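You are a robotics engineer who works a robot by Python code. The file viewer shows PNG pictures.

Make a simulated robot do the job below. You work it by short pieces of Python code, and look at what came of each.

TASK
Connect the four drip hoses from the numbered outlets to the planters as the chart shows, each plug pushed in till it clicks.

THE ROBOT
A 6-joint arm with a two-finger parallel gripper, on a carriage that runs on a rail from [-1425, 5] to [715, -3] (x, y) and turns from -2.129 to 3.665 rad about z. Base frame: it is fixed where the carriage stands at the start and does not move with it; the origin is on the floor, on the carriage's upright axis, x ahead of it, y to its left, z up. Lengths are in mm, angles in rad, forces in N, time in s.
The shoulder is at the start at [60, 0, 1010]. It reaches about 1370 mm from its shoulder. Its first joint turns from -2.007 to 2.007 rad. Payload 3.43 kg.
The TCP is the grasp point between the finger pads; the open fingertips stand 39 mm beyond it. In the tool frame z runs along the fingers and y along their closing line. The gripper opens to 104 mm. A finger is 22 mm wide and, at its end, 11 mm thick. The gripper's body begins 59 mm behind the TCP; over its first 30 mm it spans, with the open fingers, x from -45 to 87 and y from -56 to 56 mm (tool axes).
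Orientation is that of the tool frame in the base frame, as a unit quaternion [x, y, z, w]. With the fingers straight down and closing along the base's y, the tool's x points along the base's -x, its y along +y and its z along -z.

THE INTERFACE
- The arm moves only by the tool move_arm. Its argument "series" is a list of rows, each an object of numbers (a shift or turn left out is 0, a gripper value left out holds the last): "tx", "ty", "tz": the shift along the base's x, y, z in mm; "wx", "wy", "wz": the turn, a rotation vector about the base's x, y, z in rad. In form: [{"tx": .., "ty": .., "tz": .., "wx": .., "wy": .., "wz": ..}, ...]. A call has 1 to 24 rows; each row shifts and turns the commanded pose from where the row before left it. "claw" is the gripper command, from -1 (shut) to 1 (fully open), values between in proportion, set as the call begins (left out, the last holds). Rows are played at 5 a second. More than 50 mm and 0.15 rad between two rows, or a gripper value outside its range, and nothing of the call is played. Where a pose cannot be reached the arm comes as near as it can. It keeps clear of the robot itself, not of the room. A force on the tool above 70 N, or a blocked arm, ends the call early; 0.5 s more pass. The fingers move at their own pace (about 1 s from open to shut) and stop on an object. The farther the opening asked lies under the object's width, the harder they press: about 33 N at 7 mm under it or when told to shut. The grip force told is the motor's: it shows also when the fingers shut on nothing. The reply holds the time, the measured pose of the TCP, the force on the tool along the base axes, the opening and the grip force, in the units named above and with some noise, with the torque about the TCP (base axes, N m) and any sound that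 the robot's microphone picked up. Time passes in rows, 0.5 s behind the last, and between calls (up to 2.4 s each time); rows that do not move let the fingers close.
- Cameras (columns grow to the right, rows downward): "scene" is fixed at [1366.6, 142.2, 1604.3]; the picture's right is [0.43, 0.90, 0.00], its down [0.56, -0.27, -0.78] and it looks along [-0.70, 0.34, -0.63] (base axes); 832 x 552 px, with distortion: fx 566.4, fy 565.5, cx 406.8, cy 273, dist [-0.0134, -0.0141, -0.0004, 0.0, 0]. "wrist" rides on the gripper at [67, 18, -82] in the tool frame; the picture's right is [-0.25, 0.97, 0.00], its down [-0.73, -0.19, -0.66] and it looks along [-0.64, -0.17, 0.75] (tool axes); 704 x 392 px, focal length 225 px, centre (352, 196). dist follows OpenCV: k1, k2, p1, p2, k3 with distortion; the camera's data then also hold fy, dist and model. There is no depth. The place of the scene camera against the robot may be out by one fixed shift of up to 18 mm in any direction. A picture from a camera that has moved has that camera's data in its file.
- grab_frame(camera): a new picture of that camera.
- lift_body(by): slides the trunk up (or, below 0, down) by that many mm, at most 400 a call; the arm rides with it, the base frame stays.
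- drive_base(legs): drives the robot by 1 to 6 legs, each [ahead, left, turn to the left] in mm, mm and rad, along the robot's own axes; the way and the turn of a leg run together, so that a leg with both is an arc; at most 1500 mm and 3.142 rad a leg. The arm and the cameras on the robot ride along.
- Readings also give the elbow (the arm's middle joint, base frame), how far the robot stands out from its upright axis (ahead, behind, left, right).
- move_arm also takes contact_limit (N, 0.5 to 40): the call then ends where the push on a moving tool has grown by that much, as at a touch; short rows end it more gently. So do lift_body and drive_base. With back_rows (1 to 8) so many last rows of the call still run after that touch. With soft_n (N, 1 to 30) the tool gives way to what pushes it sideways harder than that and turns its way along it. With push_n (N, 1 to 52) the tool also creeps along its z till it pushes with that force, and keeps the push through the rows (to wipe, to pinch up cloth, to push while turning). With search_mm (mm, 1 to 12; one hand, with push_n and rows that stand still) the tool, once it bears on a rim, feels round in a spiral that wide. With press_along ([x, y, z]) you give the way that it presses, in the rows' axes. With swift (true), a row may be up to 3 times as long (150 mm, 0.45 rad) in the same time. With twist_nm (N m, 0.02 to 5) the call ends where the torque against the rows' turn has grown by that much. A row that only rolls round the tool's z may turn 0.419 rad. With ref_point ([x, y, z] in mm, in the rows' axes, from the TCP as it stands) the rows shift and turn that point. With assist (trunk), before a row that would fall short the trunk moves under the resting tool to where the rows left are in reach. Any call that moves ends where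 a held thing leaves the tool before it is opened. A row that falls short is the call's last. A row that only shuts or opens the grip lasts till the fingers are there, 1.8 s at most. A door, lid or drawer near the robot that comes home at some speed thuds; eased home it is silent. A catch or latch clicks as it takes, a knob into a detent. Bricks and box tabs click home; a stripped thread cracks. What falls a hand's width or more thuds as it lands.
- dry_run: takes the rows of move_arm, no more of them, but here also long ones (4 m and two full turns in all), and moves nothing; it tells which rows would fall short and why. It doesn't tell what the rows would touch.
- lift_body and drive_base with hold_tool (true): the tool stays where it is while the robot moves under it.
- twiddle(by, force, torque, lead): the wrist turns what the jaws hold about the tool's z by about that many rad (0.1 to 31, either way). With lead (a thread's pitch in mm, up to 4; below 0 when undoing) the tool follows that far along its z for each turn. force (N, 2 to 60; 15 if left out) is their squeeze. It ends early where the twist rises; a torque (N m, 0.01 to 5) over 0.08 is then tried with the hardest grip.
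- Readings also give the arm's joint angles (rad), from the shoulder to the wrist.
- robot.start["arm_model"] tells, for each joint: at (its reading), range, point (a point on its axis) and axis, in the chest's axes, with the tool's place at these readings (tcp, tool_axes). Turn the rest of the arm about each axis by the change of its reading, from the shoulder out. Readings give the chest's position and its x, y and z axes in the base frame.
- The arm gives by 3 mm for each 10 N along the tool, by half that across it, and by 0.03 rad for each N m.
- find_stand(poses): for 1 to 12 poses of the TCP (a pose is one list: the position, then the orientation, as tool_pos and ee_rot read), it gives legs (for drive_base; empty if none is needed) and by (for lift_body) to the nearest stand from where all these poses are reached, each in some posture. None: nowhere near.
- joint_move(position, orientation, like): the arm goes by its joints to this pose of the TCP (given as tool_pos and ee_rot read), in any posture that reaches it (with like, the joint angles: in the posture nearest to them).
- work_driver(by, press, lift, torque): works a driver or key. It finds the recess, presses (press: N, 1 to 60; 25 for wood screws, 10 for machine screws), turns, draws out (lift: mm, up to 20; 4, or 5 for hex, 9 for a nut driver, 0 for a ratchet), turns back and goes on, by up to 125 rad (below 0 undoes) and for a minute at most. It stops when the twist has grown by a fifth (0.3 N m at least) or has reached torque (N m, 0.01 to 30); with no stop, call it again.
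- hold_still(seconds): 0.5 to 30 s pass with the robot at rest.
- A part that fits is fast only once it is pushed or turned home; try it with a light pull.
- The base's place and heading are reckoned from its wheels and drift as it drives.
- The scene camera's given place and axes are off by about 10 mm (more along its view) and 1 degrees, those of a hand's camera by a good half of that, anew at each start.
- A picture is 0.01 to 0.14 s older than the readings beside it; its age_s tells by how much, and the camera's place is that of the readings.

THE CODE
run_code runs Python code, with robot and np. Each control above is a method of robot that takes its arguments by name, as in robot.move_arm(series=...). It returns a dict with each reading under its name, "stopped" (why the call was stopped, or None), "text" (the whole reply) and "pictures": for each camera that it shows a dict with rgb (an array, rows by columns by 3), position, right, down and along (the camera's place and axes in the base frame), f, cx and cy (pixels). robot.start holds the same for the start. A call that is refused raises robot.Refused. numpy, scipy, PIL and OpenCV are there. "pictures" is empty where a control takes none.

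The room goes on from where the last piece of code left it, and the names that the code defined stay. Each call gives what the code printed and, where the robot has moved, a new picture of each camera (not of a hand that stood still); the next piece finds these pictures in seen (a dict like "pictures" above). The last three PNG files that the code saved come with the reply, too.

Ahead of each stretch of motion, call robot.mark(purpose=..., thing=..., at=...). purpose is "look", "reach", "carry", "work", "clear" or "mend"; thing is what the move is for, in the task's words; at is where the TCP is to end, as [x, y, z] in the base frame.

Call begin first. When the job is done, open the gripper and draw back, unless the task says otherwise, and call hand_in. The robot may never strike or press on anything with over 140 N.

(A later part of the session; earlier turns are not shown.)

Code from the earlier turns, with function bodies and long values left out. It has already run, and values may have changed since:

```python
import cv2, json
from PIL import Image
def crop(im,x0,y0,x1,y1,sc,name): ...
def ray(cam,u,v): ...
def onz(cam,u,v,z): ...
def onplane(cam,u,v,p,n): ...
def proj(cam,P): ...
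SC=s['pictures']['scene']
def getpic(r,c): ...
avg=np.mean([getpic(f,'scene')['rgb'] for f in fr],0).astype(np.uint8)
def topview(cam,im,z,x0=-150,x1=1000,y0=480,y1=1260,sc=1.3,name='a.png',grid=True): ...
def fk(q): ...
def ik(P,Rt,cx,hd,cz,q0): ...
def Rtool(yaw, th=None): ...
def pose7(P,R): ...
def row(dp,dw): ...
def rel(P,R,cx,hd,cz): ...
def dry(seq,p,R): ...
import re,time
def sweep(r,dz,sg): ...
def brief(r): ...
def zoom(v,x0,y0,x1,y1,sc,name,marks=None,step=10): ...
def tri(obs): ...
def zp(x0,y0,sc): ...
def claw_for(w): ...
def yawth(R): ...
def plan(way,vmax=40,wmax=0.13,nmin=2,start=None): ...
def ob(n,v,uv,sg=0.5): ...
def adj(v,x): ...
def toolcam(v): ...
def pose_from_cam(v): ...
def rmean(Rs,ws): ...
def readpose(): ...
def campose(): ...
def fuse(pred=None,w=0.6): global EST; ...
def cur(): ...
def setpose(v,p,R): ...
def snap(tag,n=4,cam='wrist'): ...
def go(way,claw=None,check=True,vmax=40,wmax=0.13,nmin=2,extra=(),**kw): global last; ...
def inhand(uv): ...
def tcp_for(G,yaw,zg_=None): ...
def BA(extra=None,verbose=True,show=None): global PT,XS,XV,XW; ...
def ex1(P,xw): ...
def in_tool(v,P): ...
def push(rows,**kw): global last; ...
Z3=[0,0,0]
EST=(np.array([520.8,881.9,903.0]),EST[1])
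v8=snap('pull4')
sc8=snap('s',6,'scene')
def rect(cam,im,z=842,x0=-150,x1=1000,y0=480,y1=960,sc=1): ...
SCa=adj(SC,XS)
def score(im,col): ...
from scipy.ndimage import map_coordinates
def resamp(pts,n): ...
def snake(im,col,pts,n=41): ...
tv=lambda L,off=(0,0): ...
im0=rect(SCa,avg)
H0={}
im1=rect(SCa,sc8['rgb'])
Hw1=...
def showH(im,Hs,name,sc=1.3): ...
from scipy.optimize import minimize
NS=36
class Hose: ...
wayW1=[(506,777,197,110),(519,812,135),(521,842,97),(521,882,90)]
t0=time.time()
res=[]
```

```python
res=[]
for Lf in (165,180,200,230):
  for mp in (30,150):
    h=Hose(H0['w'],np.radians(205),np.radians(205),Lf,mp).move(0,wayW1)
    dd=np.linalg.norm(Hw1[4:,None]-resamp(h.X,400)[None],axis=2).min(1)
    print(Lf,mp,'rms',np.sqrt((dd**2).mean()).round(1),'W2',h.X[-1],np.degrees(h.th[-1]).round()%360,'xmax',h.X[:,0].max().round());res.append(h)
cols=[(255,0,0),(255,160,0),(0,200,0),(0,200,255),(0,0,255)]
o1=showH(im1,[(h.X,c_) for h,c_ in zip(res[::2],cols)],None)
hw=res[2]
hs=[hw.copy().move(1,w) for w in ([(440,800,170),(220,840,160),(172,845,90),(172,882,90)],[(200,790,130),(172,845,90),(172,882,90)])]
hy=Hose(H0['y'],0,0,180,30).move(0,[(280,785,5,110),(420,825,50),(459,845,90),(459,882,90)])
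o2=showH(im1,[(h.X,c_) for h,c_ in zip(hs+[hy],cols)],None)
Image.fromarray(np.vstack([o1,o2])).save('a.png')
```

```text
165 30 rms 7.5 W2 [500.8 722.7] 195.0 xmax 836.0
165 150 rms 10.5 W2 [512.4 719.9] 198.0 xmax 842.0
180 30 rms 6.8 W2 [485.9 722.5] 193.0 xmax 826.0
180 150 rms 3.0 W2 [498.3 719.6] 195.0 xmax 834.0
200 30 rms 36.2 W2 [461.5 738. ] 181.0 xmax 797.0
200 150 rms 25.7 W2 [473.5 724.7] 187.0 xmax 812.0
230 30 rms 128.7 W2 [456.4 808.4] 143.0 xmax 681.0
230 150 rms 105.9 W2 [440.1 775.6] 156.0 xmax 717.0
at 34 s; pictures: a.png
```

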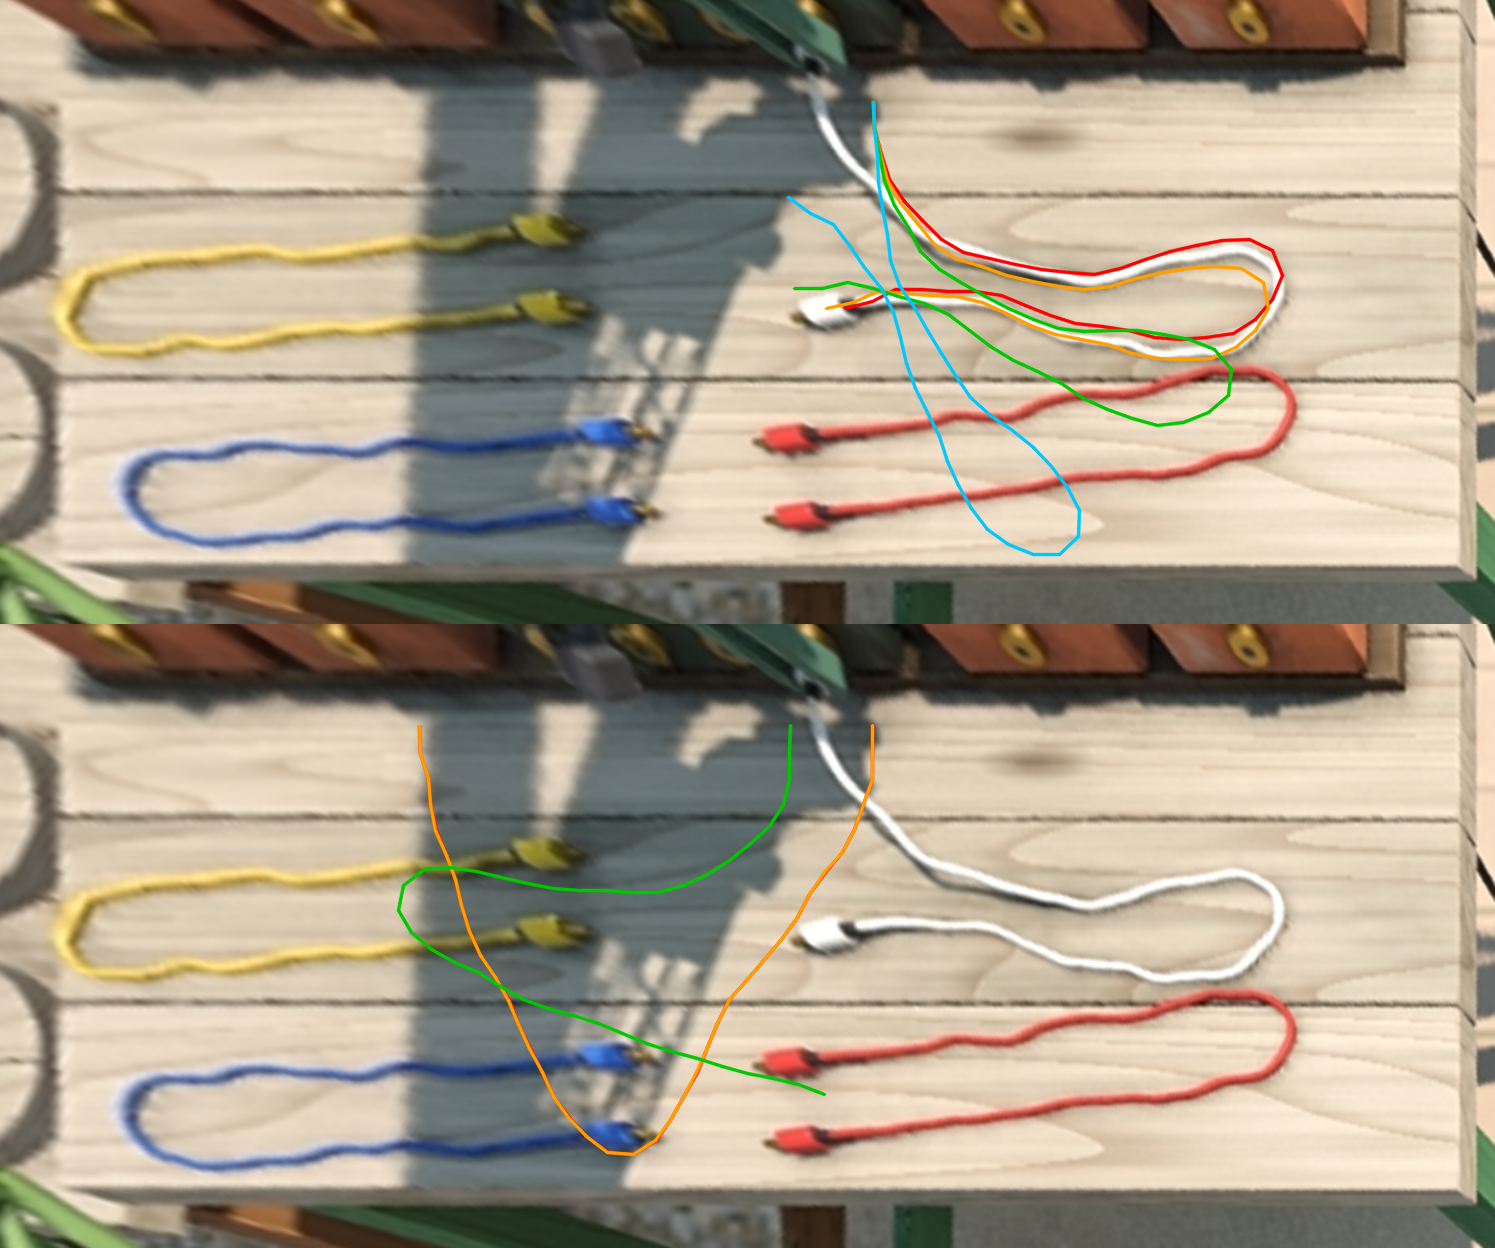

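```python
import os
print(os.cpu_count())
src=r'''
import numpy as np, mujoco
from scipy.spatial.transform import Rotation as Rot
ZT=838.0
def resamp(pts,n):
    pts=np.array(pts,float);L=np.r_[0,np.cumsum(np.linalg.norm(np.diff(pts,axis=0),axis=1))]
    t=np.linspace(0,L[-1],n);return np.stack([np.interp(t,L,pts[:,i]) for i in range(pts.shape[1])],1)
def f3(v): return ' '.join('%.6f'%x for x in v)
def build(H,EIw=2e6,mu=.3,mp=150,gj=.7,N=24,w=0.05,muh=None,tau=0.03):
    # H: name -> (Q, yawA, yawB)
    EI=EIw*1e-9*w*9.81; out='';eq='';mo='';ex=''
    muh=mu if muh is None else muh
    for nm,(Q,ya,yb) in H.items():
        Q=resamp(Q,N+1)/1e3;l=np.linalg.norm(np.diff(Q,axis=0),axis=1).mean()
        i=np.arange(N+1);e=np.minimum(i,N-i)*l
        Q=np.c_[Q,.0035+.005*np.exp(-(e/.07)**2)]
        k=EI/l
        def plug(P,yaw,name):
            d=np.array([np.cos(yaw),np.sin(yaw),0]);q=Rot.from_rotvec([0,0,yaw]).as_quat()[[3,0,1,2]]
            return f'<geom type="capsule" size=".0085" fromto="{f3(P+d*.016)} {f3(P+d*.030)}" mass="{mp*1e-3*w}" friction="{mu}"/><geom type="capsule" size=".0032" fromto="{f3(P)} {f3(P+d*.049)}" mass="1e-4" friction="{mu}"/><site name="{name}" pos="{f3(P+d*.021)}" quat="{f3(q)}"/>'
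        s=f'<body name="{nm}A" pos="{f3(Q[0])}"><freejoint/>'+plug(np.zeros(3),ya,nm+'0')
        for j in range(N):
            off=np.zeros(3) if j==0 else Q[j]-Q[j-1]
            kk=k*(2 if j==0 else 1)
            s+=f'<body name="{nm}_{j}" pos="{f3(off)}"><joint type="ball" stiffness="{kk}" damping="{kk*tau}" armature="2e-7"/><geom type="capsule" size=".0035" fromto="0 0 0 {f3(Q[j+1]-Q[j])}" mass="{w*l}" friction="{muh}"/>'
        s+=f'<body name="{nm}B" pos="{f3(Q[N]-Q[N-1])}"><joint type="ball" stiffness="{2*k}" damping="{2*k*tau}" armature="2e-7"/>'+plug(np.zeros(3),yb,nm+'1')+'</body>'*(N+2)
        out+=s
        for e_ in '01':
            mo+=f'<body name="m{nm}{e_}" mocap="true"><site name="m{nm}{e_}"/></body>'
            eq+=f'<weld name="{nm}{e_}" site1="m{nm}{e_}" site2="{nm}{e_}" active="false" solref="0.004 1" solimp=".99 .999 .001" torquescale="1"/>'
    xml=f"""<mujoco><option timestep="0.001" integrator="implicitfast" cone="elliptic" impratio="5" jacobian="sparse" iterations="20"/><size memory="100M"/>
    <default><geom solref="0.004 1" friction="0.01"/></default><worldbody>
    <geom type="box" pos=".435 .88 -.05" size=".535 .355 .05"/><geom type="box" pos="-.7 .88 -.08" size=".6 .355 .05"/>
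    <geom type="box" pos=".43 .97 .006" size=".5 .062 .006"/><geom type="box" pos=".43 .98 .05" size=".48 .06 .05"/>
    {mo}{out}</worldbody><equality>{eq}</equality></mujoco>"""
    m=mujoco.MjModel.from_xml_string(xml);return m
class Sim:
    def __init__(s,H,**kw):
        s.m=build(H,**kw);s.d=mujoco.MjData(s.m);s.names=list(H);s.N=kw.get('N',24);s.run(.3);s.minY={}
    def run(s,t): mujoco.mj_step(s.m,s.d,int(t/.001))
    def nodes(s,nm):
        d=s.d;tip=lambda e:d.site(nm+e).xpos+d.site(nm+e).xmat.reshape(3,3)[:,0]*.031
        X=[tip('0')]+[d.body(f'{nm}_{j}').xpos for j in range(s.N)]+[d.body(nm+'B').xpos,tip('1')]
        return np.array(X)*1e3+[0,0,ZT]
    def plug(s,n):
        st=s.d.site(n);R=st.xmat.reshape(3,3)
        return st.xpos*1e3+[0,0,ZT],np.degrees(np.arctan2(R[1,0],R[0,0])),R.copy()
    def move(s,n,way,v=150,wv=40,trace=None):
        # way: (x,y,z,yaw_deg); first yaw picks the branch
        P,yaw,R0=s.plug(n);yaw=way[0][3]+(yaw-way[0][3]+180)%360-180
        mid=s.m.body('m'+n).mocapid[0];Rrel=Rot.from_rotvec([0,0,-np.radians(yaw)])*Rot.from_matrix(R0)
        eu=Rrel.as_euler('xyz');Rroll=Rot.from_rotvec([eu[0],0,0])
        def put(P,y,f): 
            s.d.mocap_pos[mid]=(P-[0,0,ZT])/1e3
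            s.d.mocap_quat[mid]=(Rot.from_rotvec([0,0,np.radians(y)])*Rot.from_rotvec([0,eu[1]*(1-f),0])*Rroll).as_quat()[[3,0,1,2]]
        put(P,yaw,0);s.d.eq_active[s.m.equality(n).id]=1
        for k,w in enumerate(way):
            P1=np.array(w[:3],float);T=max(np.linalg.norm(P1-P)/v,abs(w[3]-yaw)/wv,.1);n_=int(T/.005)
            for i,t in enumerate(np.linspace(0,1,n_+1)[1:]):
                put(P+(P1-P)*t,yaw+(w[3]-yaw)*t,t if k==0 else 1);mujoco.mj_step(s.m,s.d,5)
                if trace is not None and i%60==0: trace.append({k_:s.nodes(k_) for k_ in s.names})
            P,yaw=P1,w[3]
        s.run(1.0)
        return s
'''
open('myhose.py','w').write(src)
import importlib,sys;sys.path.insert(0,'.');import myhose;importlib.reload(myhose)
H0['w'][0]=[522,782];H0['w'][-1]=[548,727.5];H0['w'][-2]=(H0['w'][-1]+H0['w'][-3])/2+[0,1]
HH={'w':(H0['w'],np.radians(205),np.radians(205.4)),'y':(H0['y'],0,0),'b':(H0['b'],np.radians(2),0),'r':(H0['r'],np.radians(187),np.radians(187))}
way3=[(506,777,868,197),(519,812,886,135),(521,842,882.5,97),(521,854,882.5,90),(521,882,882.5,90)]
t0=time.time()
sm=myhose.Sim({'w':HH['w']},EIw=2e6,mu=.3).move('w0',way3)
print(time.time()-t0,sm.plug('w0')[:2],sm.plug('w1')[:2]);print(sm.nodes('w')[:14])
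```

```text
2
8.904678344726562 (array([521. , 882. , 882.5]), np.float64(90.106352154694)) (array([481.7, 718.6, 846.6]), np.float64(-168.2030179650821))
[[520.9 913.  882.5]
 [521.  861.  882.5]
 [528.9 831.5 878.5]
 [541.2 804.1 870.4]
 [559.8 781.3 861.6]
 [581.4 760.7 853.7]
 [610.4 751.3 848.4]
 [639.9 742.2 844.5]
 [670.2 736.  842.2]
 [701.1 736.1 841.5]
 [731.1 744.  841.5]
 [761.7 748.4 841.5]
 [792.6 749.6 841.5]
 [820.1 737.6 841.5]]
at 34 s; pictures: none, as the robot has not moved
```

```python
def flat(X,z=842):
    o=SCa['position'];return (o+(X-o)*((z-o[2])/(X[:,2]-o[2]))[:,None])[:,:2]
Hobs=tv([(828,515),(850,555),(880,583),(910,615),(935,637),(1000,655),(1090,677),(1150,660),(1235,643),(1270,655),(1283,690),(1245,740),(1170,748),(1130,737),(1070,732),(1000,700),(930,692),(865,698)],(0,0))
Hobs=np.vstack([flat(np.array([[*p_,845] for p_ in Hobs[:5]])),Hw1[6:]])
cw=adj(v8,XW)
wobs=np.array([(347,125),(335,98),(318,70),(300,42),(280,20),(258,2)])
def fiterr(sm):
    X=resamp(sm.nodes('w'),500);dd=np.linalg.norm(Hobs[:,None]-flat(X)[None],axis=2).min(1)
    uv=proj(cw,X[:120]);dw=np.linalg.norm(wobs[:,None]-uv[None],axis=2).min(1)
    return np.sqrt((dd**2).mean()).round(1),np.sqrt((dw**2).mean()).round(1)
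fits={}
t0=time.time()
for EIw,mu in [(.6e6,.1),(1e6,.18),(1.7e6,.3),(3e6,.55),(5e6,1.0),(1.3e6,.3),(2.4e6,.55)]:
    sm=myhose.Sim({'w':HH['w']},EIw=EIw,mu=mu).move('w0',way3);fits[(EIw,mu)]=sm
    print(EIw,mu,fiterr(sm),sm.plug('w1')[:2],round(time.time()-t0))
cols=[(255,0,0),(255,160,0),(0,200,0),(0,200,255),(0,0,255),(255,0,255),(0,0,0)]
o=showH(im1,[(flat(sm.nodes('w')),c_) for sm,c_ in zip(list(fits.values())[:5],cols)],None,2.6)
Image.fromarray(o[:900,1400:2700]).save('a.png')
```

```text
600000.0 0.1 (np.float64(4.1), np.float64(10.6)) (array([484.1, 712.5, 846.6]), np.float64(-165.96656068162972)) 9
1000000.0 0.18 (np.float64(2.9), np.float64(13.6)) (array([492.5, 716.1, 846.6]), np.float64(-165.3563826312976)) 20
1700000.0 0.3 (np.float64(2.4), np.float64(15.0)) (array([493.4, 718.8, 846.6]), np.float64(-165.80825037863013)) 30
3000000.0 0.55 (np.float64(2.8), np.float64(17.0)) (array([499.1, 720.9, 846.5]), np.float64(-166.82266083947258)) 39
5000000.0 1.0 (np.float64(4.2), np.float64(19.2)) (array([506. , 722.4, 846.5]), np.float64(-168.31554389397868)) 48
1300000.0 0.3 (np.float64(10.1), np.float64(17.9)) (array([507.8, 719.2, 846.6]), np.float64(-161.90612510977326)) 59
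2400000.0 0.55 (np.float64(9.8), np.float64(19.6)) (array([509.9, 721.2, 846.6]), np.float64(-162.43011090683163)) 69
at 34 s; pictures: a.png
```

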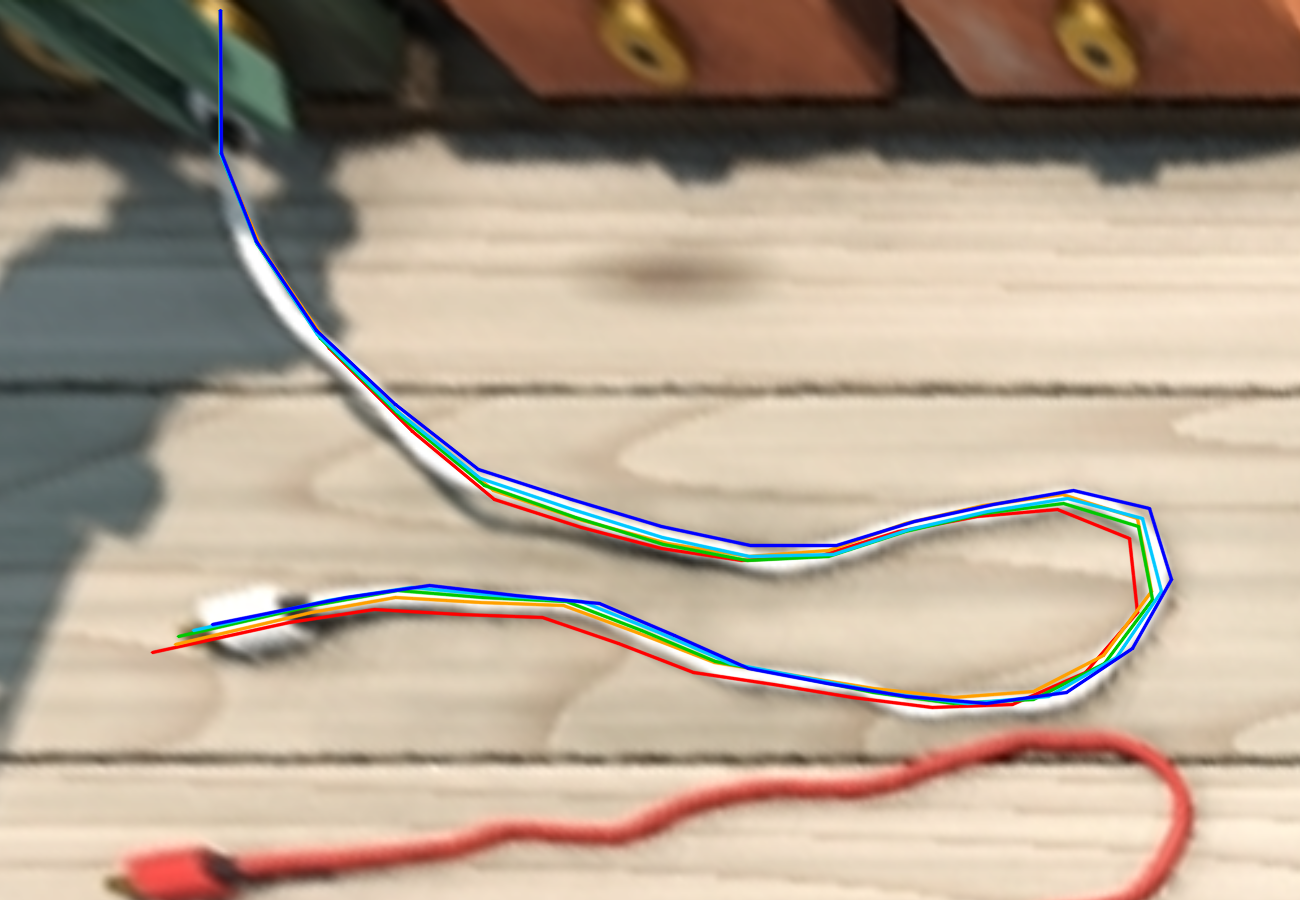

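```python
import copy,pickle
PAR=dict(EIw=1.7e6,mu=.3)
t0=time.time()
base=myhose.Sim(HH,**PAR).move('w0',way3,v=200,wv=60);print(time.time()-t0)
def clone(sm):
    c=copy.copy(sm);c.d=copy.copy(sm.d);return c
COL={'w':(255,255,255),'y':(240,210,0),'b':(40,90,255),'r':(255,30,30)}
def drawS(states,sc=.62,title=''):
    W_,H_=int(1200*sc),int(520*sc);o=np.full((H_,W_,3),70,np.uint8);f=lambda X:np.stack([(X[:,0]+180)*sc,(940-X[:,1])*sc],1).astype(np.int32)
    cv2.fillPoly(o,[f(np.array([[-100,525],[970,525],[970,940],[-100,940]]))],(150,140,125))
    cv2.polylines(o,[f(np.array([[-70,910],[930,910]]))],False,(0,0,0),1)
    for i,st in enumerate(states):
        fin=i==len(states)-1
        segs=[]
        for k,X in st.items():
            for j in range(len(X)-1): segs.append(((X[j,2]+X[j+1,2])/2,k,X[j:j+2],j in (0,len(X)-2)))
        for z,k,X,pl in sorted(segs,key=lambda t:t[0]):
            cv2.polylines(o,[f(X)],False,COL[k] if fin else tuple(int(.35*a+.65*b) for a,b in zip(COL[k],(150,140,125))),(7 if pl else 3) if fin else 1,cv2.LINE_AA)
    cv2.putText(o,title,(5,H_-8),0,.5,(255,255,255),1)
    return o
def state(sm): return {k:sm.nodes(k) for k in sm.names}
def grid(ims,name='a.png'):
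    if len(ims)%2: ims=ims+[np.zeros_like(ims[0])]
    Image.fromarray(np.vstack([np.hstack(ims[i:i+2]) for i in range(0,len(ims),2)])).save(name)
ims=[]
for ttl,way in (('low',[(480,725,885,185),(200,810,885,120),(172,850,882.5,90),(172,882,882.5,90)]),('high',[(470,740,980,185),(220,800,1050,120),(172,830,950,90),(172,850,882.5,90),(172,882,882.5,90)])):
    sm=clone(base);tr=[];sm.move('w1',way,v=200,wv=60,trace=tr);ims.append(drawS(tr+[state(sm)],title=ttl));print(time.time()-t0)
grid(ims)
```

```text
14.561711311340332
38.6375777721405
71.18816709518433
at 34 s; pictures: a.png
```

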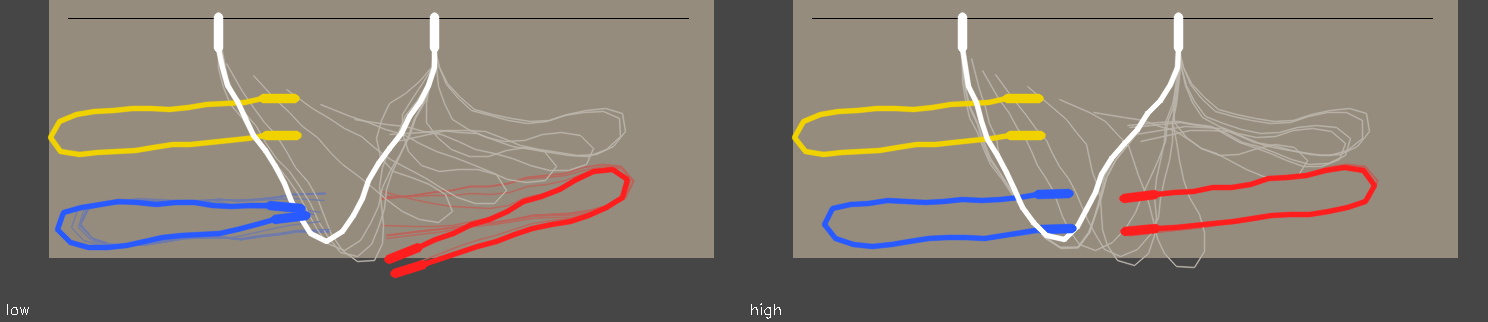

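```python
src2=r'''
import sys,pickle,os,numpy as np,mujoco,myhose
from multiprocessing import Pool
SX=dict(BASIL=8,KALE=173,o1=334,o2=396.6,o3=459,o4=521,CHILLI=673,SAGE=839)
def getst(sm): d=sm.d;return dict(qpos=d.qpos.copy(),qvel=d.qvel.copy(),mp=d.mocap_pos.copy(),mq=d.mocap_quat.copy(),eq=d.eq_active.copy())
def setst(sm,s): d=sm.d;d.qpos[:]=s['qpos'];d.qvel[:]=s['qvel'];d.mocap_pos[:]=s['mp'];d.mocap_quat[:]=s['mq'];d.eq_active[:]=s['eq'];mujoco.mj_forward(sm.m,d)
def policy(P,yaw,sock,h):
    yaw=(yaw+90)%360-90;sx=SX[sock];E=np.array([sx,815.]);p=P[:2]
    L=lambda f:p+(E-p)*f;Y=lambda f:yaw+(90-yaw)*f
    return [(*L(.04),P[2]+.5*h,Y(.05)),(*L(.3),846+h,Y(.3)),(*L(.75),846+h,Y(.7)),(*L(1),882.5+.45*max(h-36,0),90),(sx,850,882.5,90),(sx,882,882.5,90)]
def job(a):
    root,seq=a
    R=pickle.load(open(f'sim/{root}.pkl','rb'));sm=myhose.Sim(R['H'],**R['par']);setst(sm,R['st']);name=root
    for st in seq:
        n,sock,h=st[:3];name+=f'_{n}{sock}{h}'
        if os.path.exists(f'sim/{name}.pkl'): setst(sm,pickle.load(open(f'sim/{name}.pkl','rb'))['st']);continue
        P,yaw,_=sm.plug(n);tr=[]
        way=st[3] if len(st)>3 else policy(P,yaw,sock,h)
        if len(st)>3 and callable(way): way=way(P,yaw)
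        sm.move(n,way,v=220,wv=60,trace=tr)
        pickle.dump(dict(H=R['H'],par=R['par'],st=getst(sm),tr=tr,fin={k:sm.nodes(k) for k in sm.names},pl={k+e:sm.plug(k+e) for k in sm.names for e in '01'}),open(f'sim/{name}.tmp{os.getpid()}','wb'));os.rename(f'sim/{name}.tmp{os.getpid()}',f'sim/{name}.pkl')
    return name
if __name__=='__main__':
    jobs=pickle.load(open(sys.argv[1],'rb'))
    with Pool(2) as p: print(p.map(job,jobs,1))
'''
open('mywork.py','w').write(src2);os.makedirs('sim',exist_ok=True)
import mywork;importlib.reload(mywork);import subprocess
pickle.dump(dict(H=HH,par=PAR,st=mywork.getst(base)),open('sim/S.pkl','wb'))
def launch(jobs):
    global proc,JOBS
    JOBS=jobs;pickle.dump(jobs,open('jobs.pkl','wb'));proc=subprocess.Popen([sys.executable,'mywork.py','jobs.pkl'],stdout=open('log.txt','w'),stderr=subprocess.STDOUT,env=dict(os.environ,OMP_NUM_THREADS='1',OPENBLAS_NUM_THREADS='1'))
def waitj(T=100):
    try: proc.wait(T);print('done',open('log.txt').read()[-300:]);return True
    except subprocess.TimeoutExpired: print('running',len(os.listdir('sim')));return False
def names(jobs,allsteps=False):
    out=[]
    for root,seq in jobs:
        nm=root
        for i,st in enumerate(seq):
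            nm+=f'_{st[0]}{st[1]}{st[2]}'
            if (allsteps or i==len(seq)-1) and nm not in out: out.append(nm)
    return out
def showj(nms,name='a.png'):
    ims=[]
    for nm in nms:
        if os.path.exists(f'sim/{nm}.pkl'):
            R=pickle.load(open(f'sim/{nm}.pkl','rb'));ims.append(drawS(R['tr']+[R['fin']],title=nm))
    for i in range(0,len(ims),8): grid(ims[i:i+8],'abcdef'[i//8]+'.png')
launch([('S',[(n,sk,h)]) for n,sk in (('r0','CHILLI'),('r1','o1'),('b0','BASIL'),('b1','o2'),('y0','o3')) for h in (50,160)])
waitj(110)
```

```text
done ['S_r0CHILLI50', 'S_r0CHILLI160', 'S_r1o150', 'S_r1o1160', 'S_b0BASIL50', 'S_b0BASIL160', 'S_b1o250', 'S_b1o2160', 'S_y0o350', 'S_y0o3160']
at 34 s; pictures: none, as the robot has not moved
```

```python
waitj(110);showj(names(JOBS))
```

```text
done ['S_r0CHILLI50', 'S_r0CHILLI160', 'S_r1o150', 'S_r1o1160', 'S_b0BASIL50', 'S_b0BASIL160', 'S_b1o250', 'S_b1o2160', 'S_y0o350', 'S_y0o3160']
at 34 s; pictures: a.png, b.png
```

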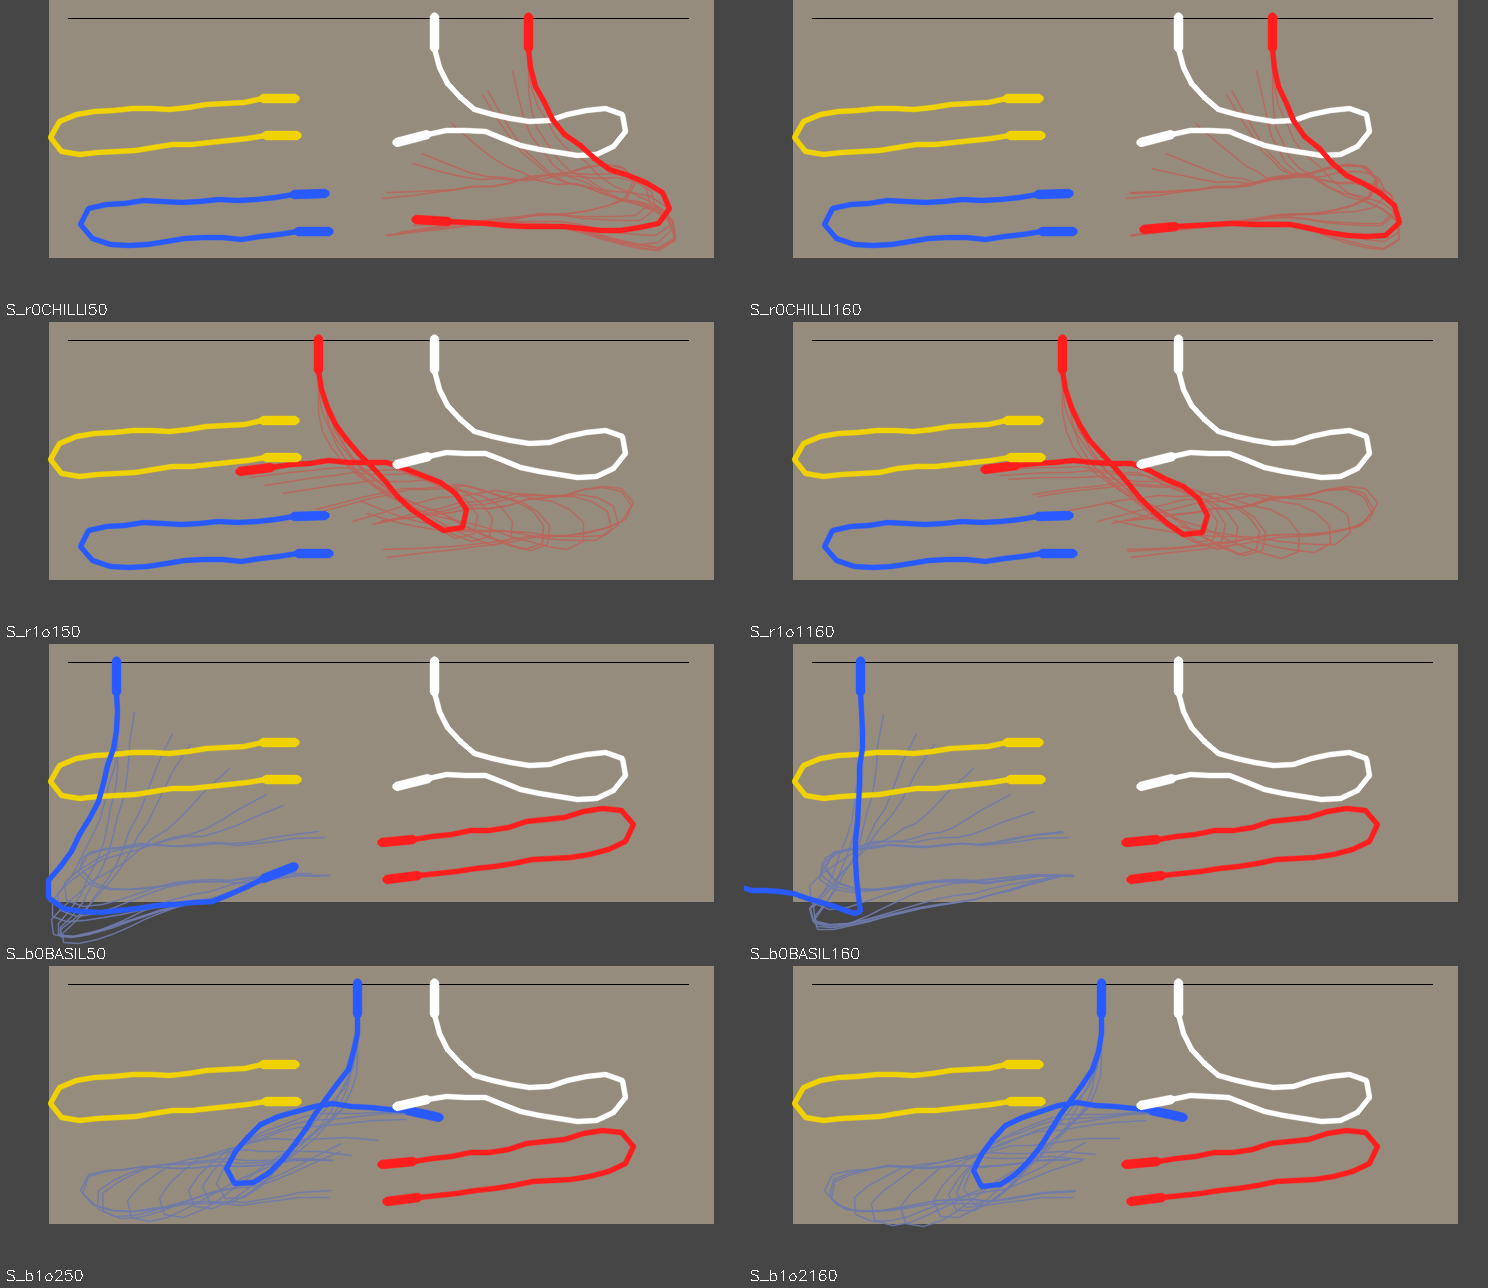

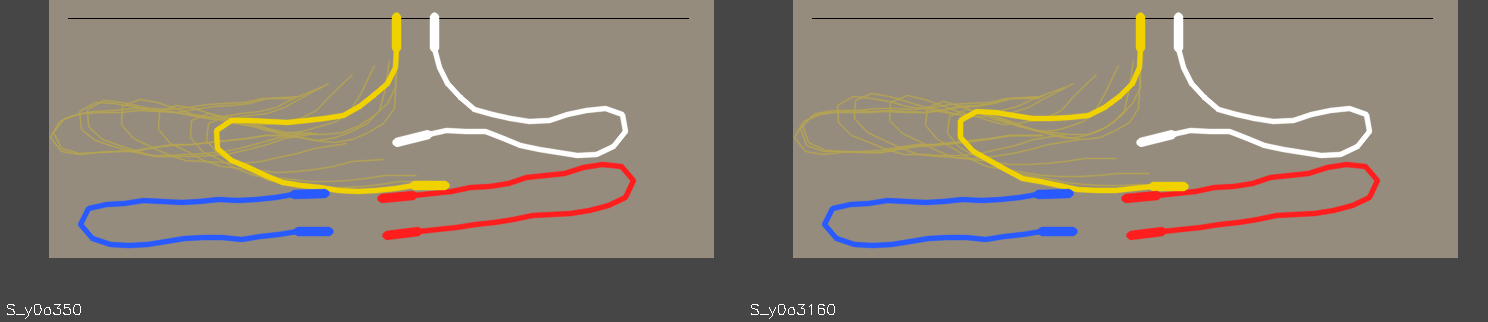

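```python
def graspinfo(R,n):
    P,yaw,Rm=R['pl'][n];d=np.array([np.cos(np.radians(yaw)),np.sin(np.radians(yaw))]);nn=d[::-1]*[-1,1]
    best=999
    for k,X in R['fin'].items():
        X=resamp(X,420)
        if k==n[0]: X=X[45:] if n[1]=='0' else X[:-45]
        a_=(X[:,:2]-P[:2])@d;b_=(X[:,:2]-P[:2])@nn
        rad=np.full(len(X),3.5);
        if k!=n[0]: rad[6:22]=8.5;rad[-22:-6]=8.5
        cl=np.hypot(np.maximum(abs(a_)-13,0),np.maximum(abs(b_)-25,0))-rad
        best=min(best,cl.min())
    return f"{n}: P={P.round()} yaw={yaw:.0f} pitch={np.degrees(np.arcsin(Rm[2,0])):.0f} clr={best:.0f}"
def report(jobs):
    for root,seq in jobs:
        nm=root;print('---')
        for st in seq:
            if nm!='S' and os.path.exists(f'sim/{nm}.pkl'):
                R=pickle.load(open(f'sim/{nm}.pkl','rb'))
                if 'pl' in R: print('  ',st[1],st[2],graspinfo(R,st[0]))
            nm+=f'_{st[0]}{st[1]}{st[2]}'
bw=[(327,628,875,3),(320,720,900,25),(200,815,900,60),(40,840,890,85),(8,850,882.5,90),(8,882,882.5,90)]
r0=('r0','CHILLI',50)
J=[('S',[r0,('r1','o1',60),('b0','BASIL','w',bw),('b1','o2',60),('w1','KALE',160),('y0','o3',100),('y1','SAGE',160)]),
   ('S',[r0,('y0','o3',50),('y1','SAGE',160),('r1','o1',60),('b0','BASIL','w',bw),('b1','o2',60),('w1','KALE',160)]),
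   ('S',[r0,('r1','o1',140),('y0','o3',100),('y1','SAGE',160),('b0','BASIL','w',bw),('b1','o2',60),('w1','KALE',160)]),
   ('S',[r0,('y0','o3',60),('w1','KALE',160),('r1','o1',140),('y1','SAGE',160),('b0','BASIL','w',bw),('b1','o2',60)])]
launch(J);waitj(200)
```

```text
running 20
at 34 s; pictures: none, as the robot has not moved
```

```python
waitj(280);report(JOBS);showj(names(JOBS,True)[1:])
```

```text
running 30
---
   o1 60 r1: P=[522. 584. 847.] yaw=177 pitch=1 clr=43
   BASIL w b0: P=[315. 627. 847.] yaw=2 pitch=1 clr=32
   o2 60 b1: P=[328. 566. 847.] yaw=-2 pitch=1 clr=41
   KALE 160 w1: P=[489. 718. 847.] yaw=-166 pitch=1 clr=43
   o3 100 y0: P=[265. 781. 847.] yaw=-0 pitch=1 clr=9
   SAGE 160 y1: P=[286. 708. 847.] yaw=28 pitch=4 clr=-4
---
   o3 50 y0: P=[265. 781. 847.] yaw=-0 pitch=1 clr=31
   SAGE 160 y1: P=[513. 633. 847.] yaw=-4 pitch=1 clr=15
   o1 60 r1: P=[538. 648. 847.] yaw=150 pitch=2 clr=-4
   BASIL w b0: P=[314. 557. 847.] yaw=-19 pitch=1 clr=-4
   o2 60 b1: P=[329. 537. 847.] yaw=-4 pitch=1 clr=41
   KALE 160 w1: P=[471. 730. 847.] yaw=-171 pitch=2 clr=-4
---
   o1 140 r1: P=[522. 584. 847.] yaw=177 pitch=1 clr=43
   o3 100 y0: P=[265. 781. 847.] yaw=-0 pitch=1 clr=31
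   SAGE 160 y1: P=[457. 583. 847.] yaw=-21 pitch=3 clr=-4
   BASIL w b0: P=[324. 601. 847.] yaw=-5 pitch=1 clr=6
   o2 60 b1: P=[329. 566. 847.] yaw=-2 pitch=1 clr=41
   KALE 160 w1: P=[489. 718. 847.] yaw=-166 pitch=1 clr=12
---
   o3 60 y0: P=[265. 781. 847.] yaw=-0 pitch=1 clr=31
   KALE 160 w1: P=[490. 718. 847.] yaw=-166 pitch=1 clr=43
   o1 140 r1: P=[503. 587. 847.] yaw=178 pitch=1 clr=10
at 34 s; pictures: a.png, b.png, c.png
```

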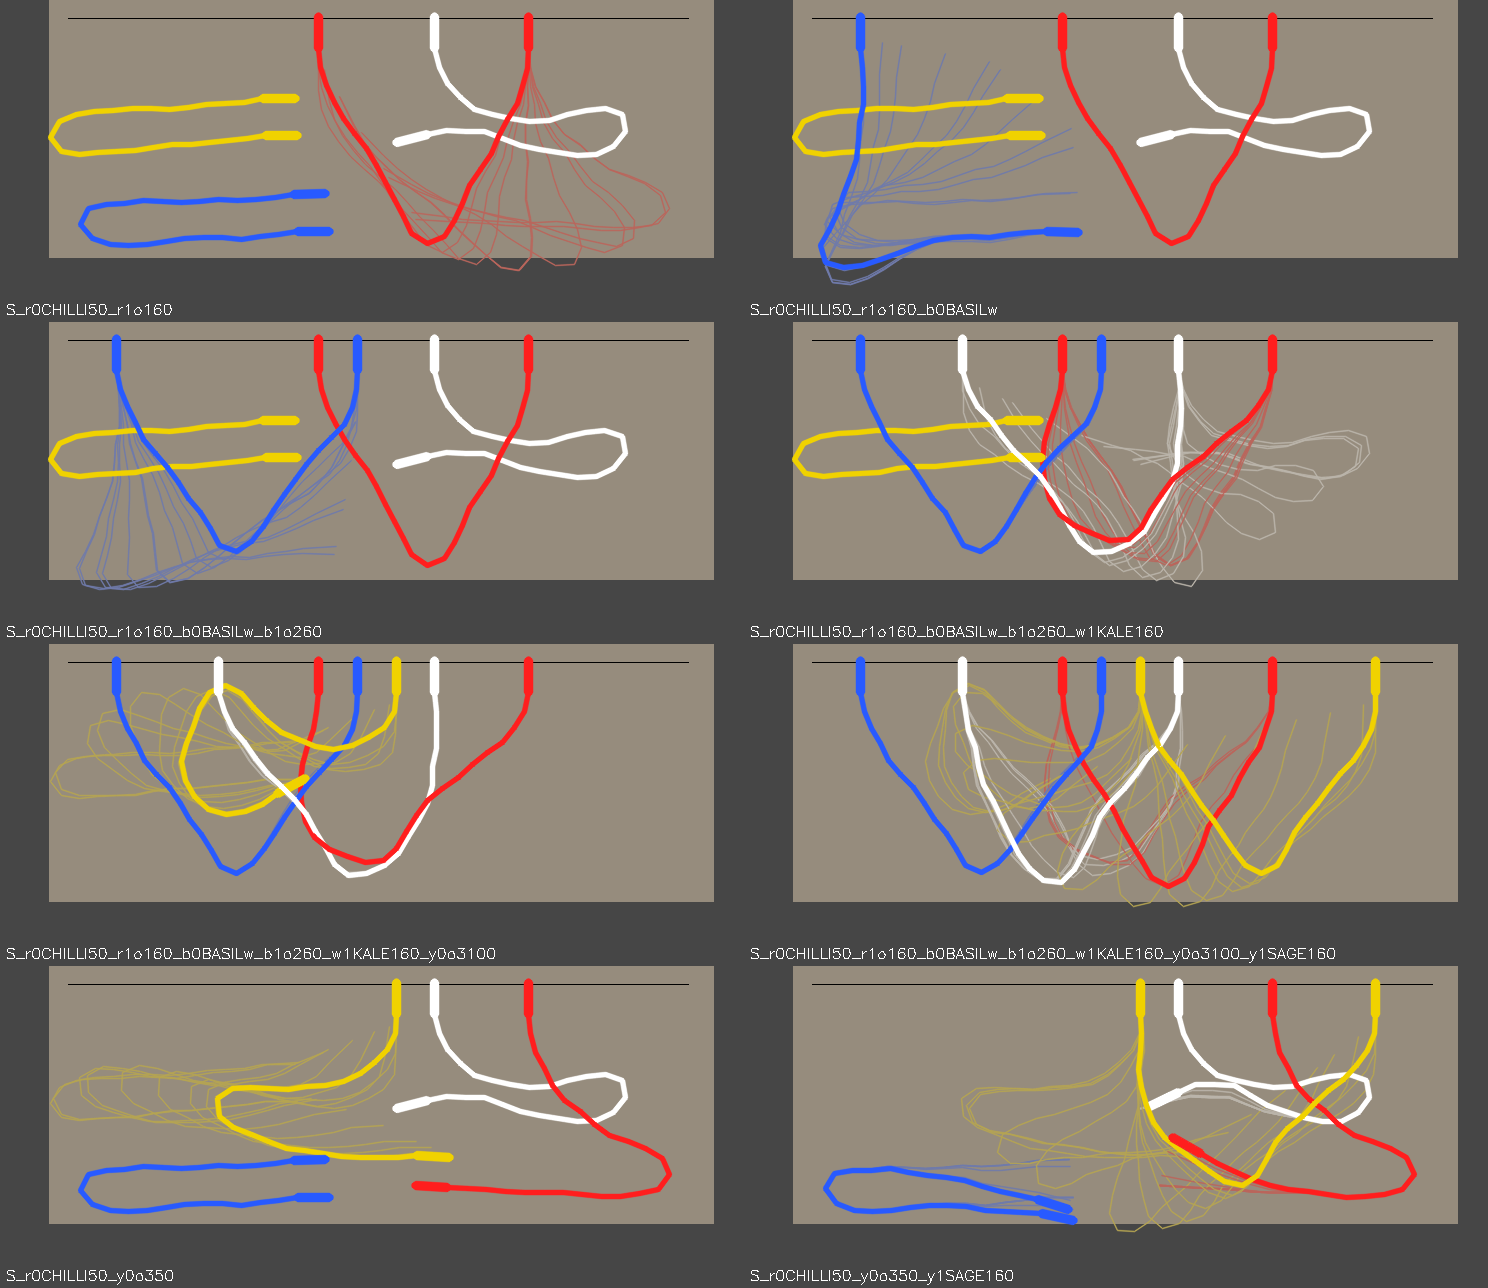

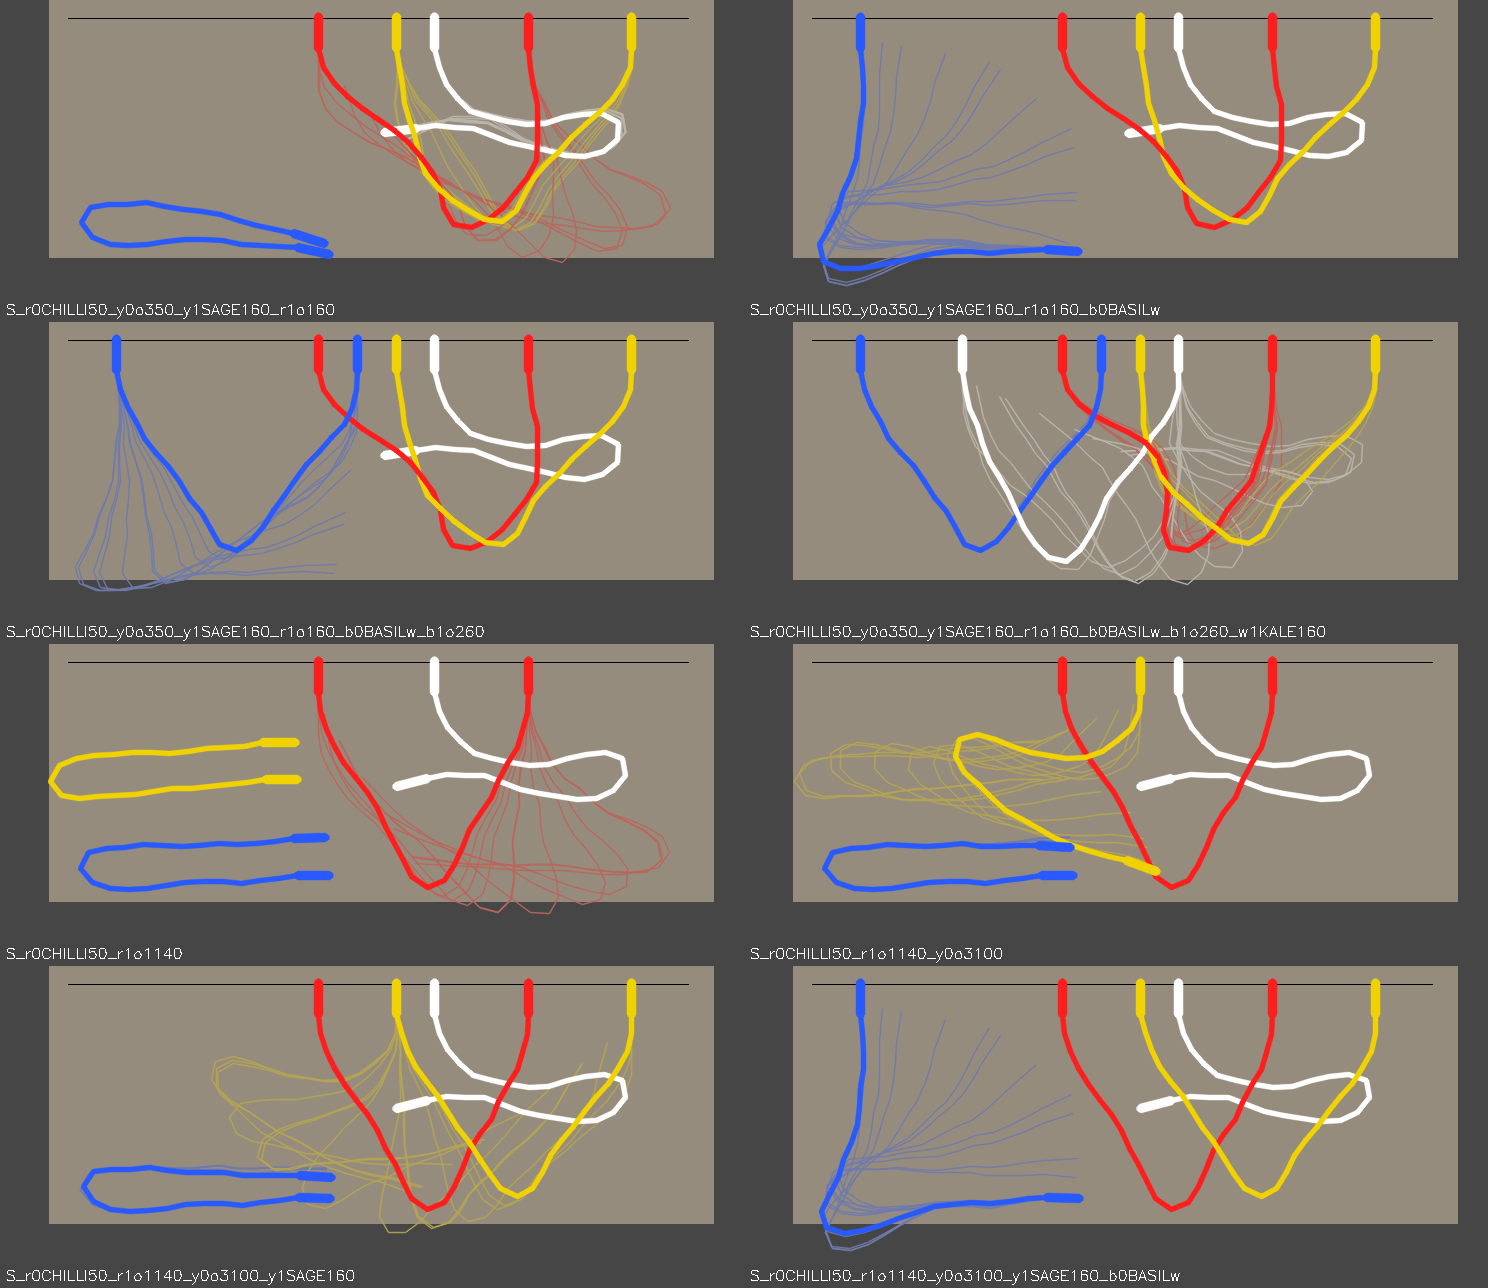

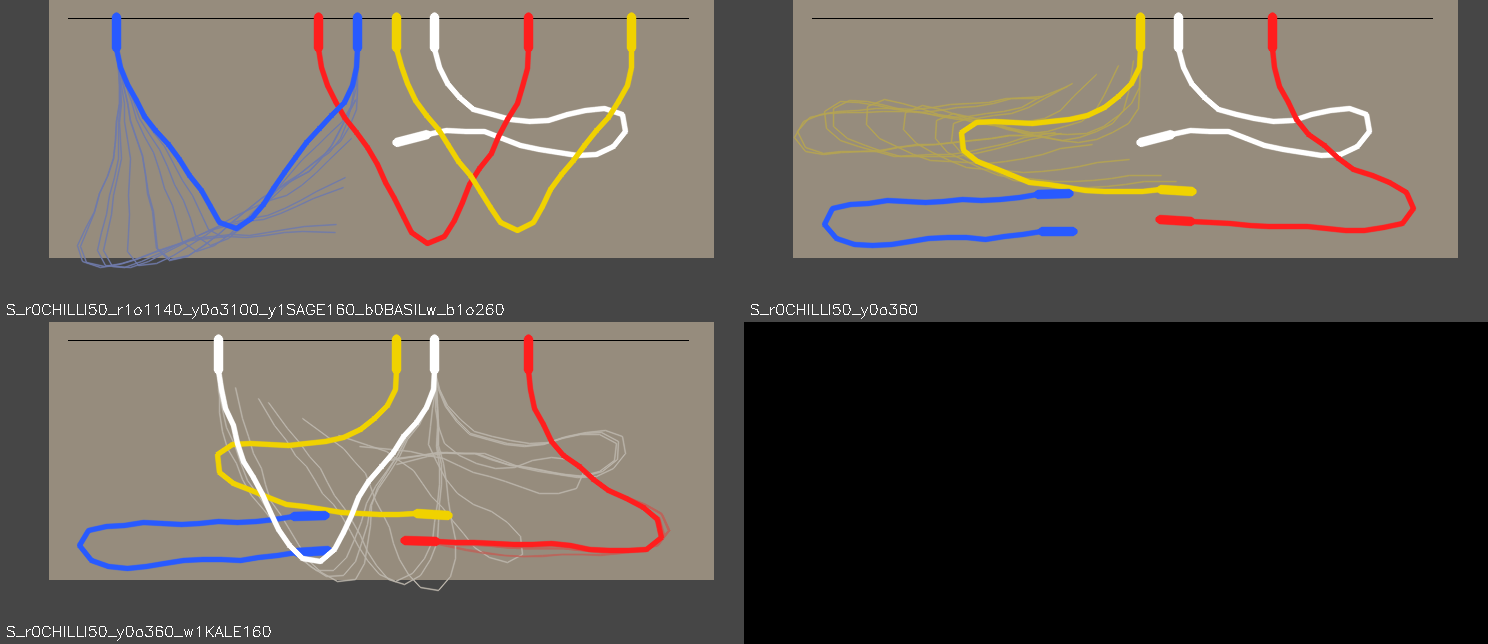

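```python
waitj(200)
bw2=[(330,632,875,3),(345,730,890,20),(320,840,900,45),(150,845,900,70),(30,845,890,87),(8,850,882.5,90),(8,882,882.5,90)]
pre=[r0,('b0','BASIL','v',bw2),('y0','o3',60),('b1','o2',60)]
launch([('S',pre),('S',[r0,('b0','BASIL','w',bw),('y0','o3',60)])]);waitj(200)
report(JOBS);showj(names(JOBS,True)[1:])
```

```text
done ['S_r0CHILLI50_r1o160_b0BASILw_b1o260_w1KALE160_y0o3100_y1SAGE160', 'S_r0CHILLI50_y0o350_y1SAGE160_r1o160_b0BASILw_b1o260_w1KALE160', 'S_r0CHILLI50_r1o1140_y0o3100_y1SAGE160_b0BASILw_b1o260_w1KALE160', 'S_r0CHILLI50_y0o360_w1KALE160_r1o1140_y1SAGE160_b0BASILw_b1o260']

done ['S_r0CHILLI50_b0BASILv_y0o360_b1o260', 'S_r0CHILLI50_b0BASILw_y0o360']

---
   BASIL v b0: P=[315. 627. 847.] yaw=2 pitch=1 clr=32
   o3 60 y0: P=[265. 781. 847.] yaw=-0 pitch=1 clr=31
   o2 60 b1: P=[353. 558. 847.] yaw=-5 pitch=1 clr=41
---
   BASIL w b0: P=[315. 627. 847.] yaw=2 pitch=1 clr=32
   o3 60 y0: P=[265. 781. 847.] yaw=-0 pitch=1 clr=31
at 34 s; pictures: a.png
```

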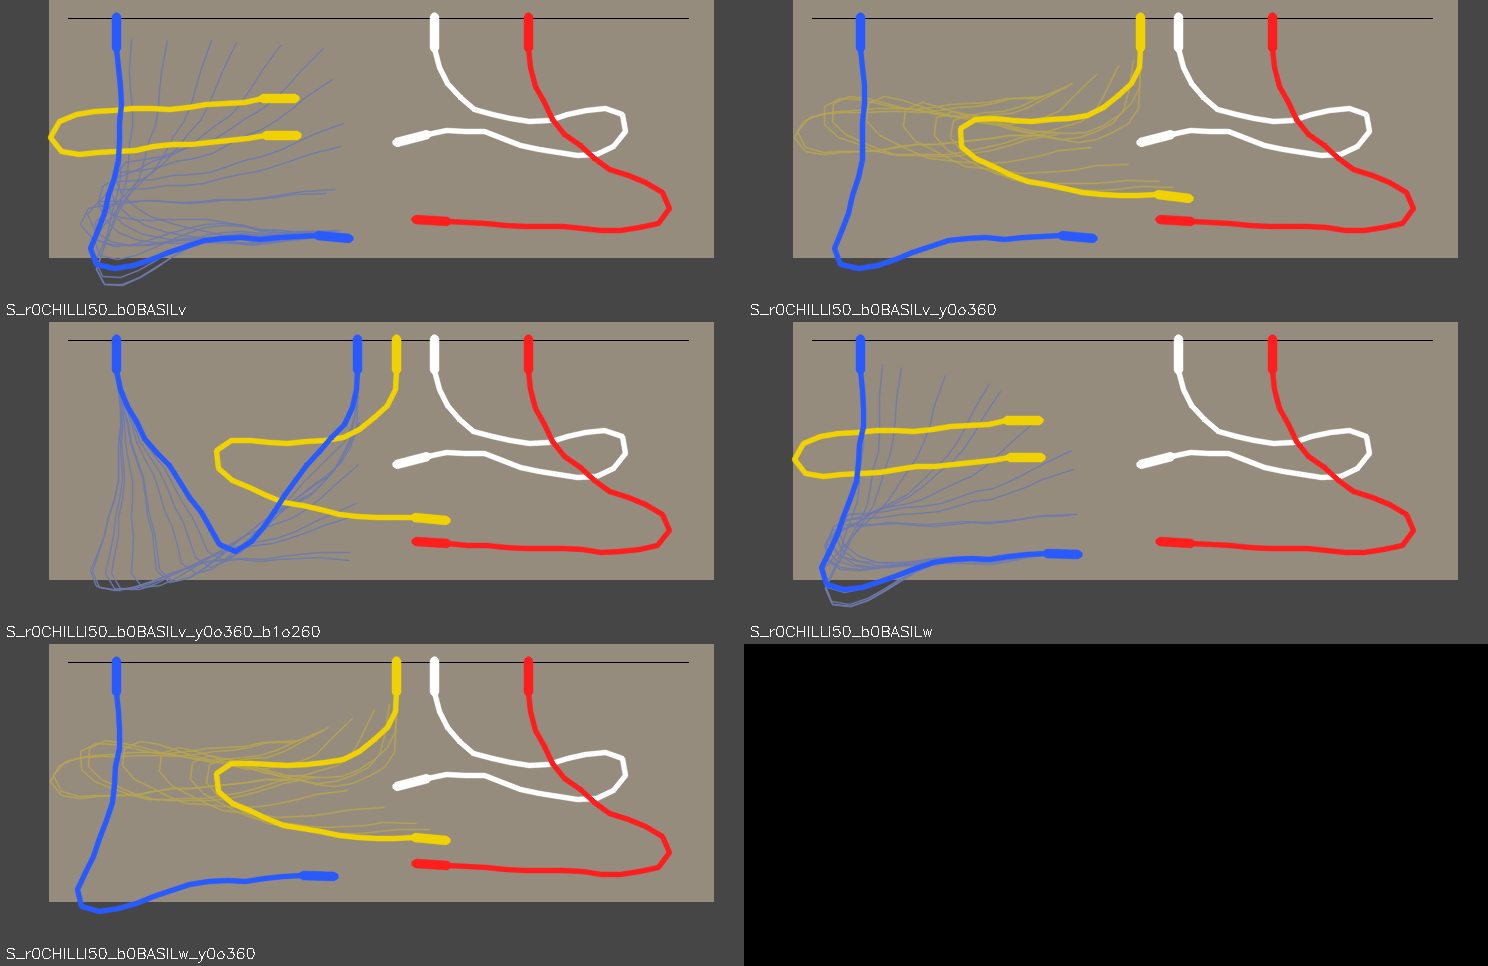

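```python
pre=[r0,('b0','BASIL','w',bw),('y0','o3',60),('b1','o2',60)]
pre2=[r0,('r1','o1',60),('b0','BASIL','w',bw),('b1','o2',60)]
launch([('S',pre+[('r1','o1',200),('y1','SAGE',200),('w1','KALE',200)]),('S',pre2+[('y0','o3',60),('y1','SAGE',200),('w1','KALE',200)]),
        ('S',pre+[('r1','o1',200),('w1','KALE',200),('y1','SAGE',200)]),('S',pre+[('w1','KALE',200),('r1','o1',200),('y1','SAGE',200)])]);waitj(280)
```

```text
running 47
at 34 s; pictures: none, as the robot has not moved
```

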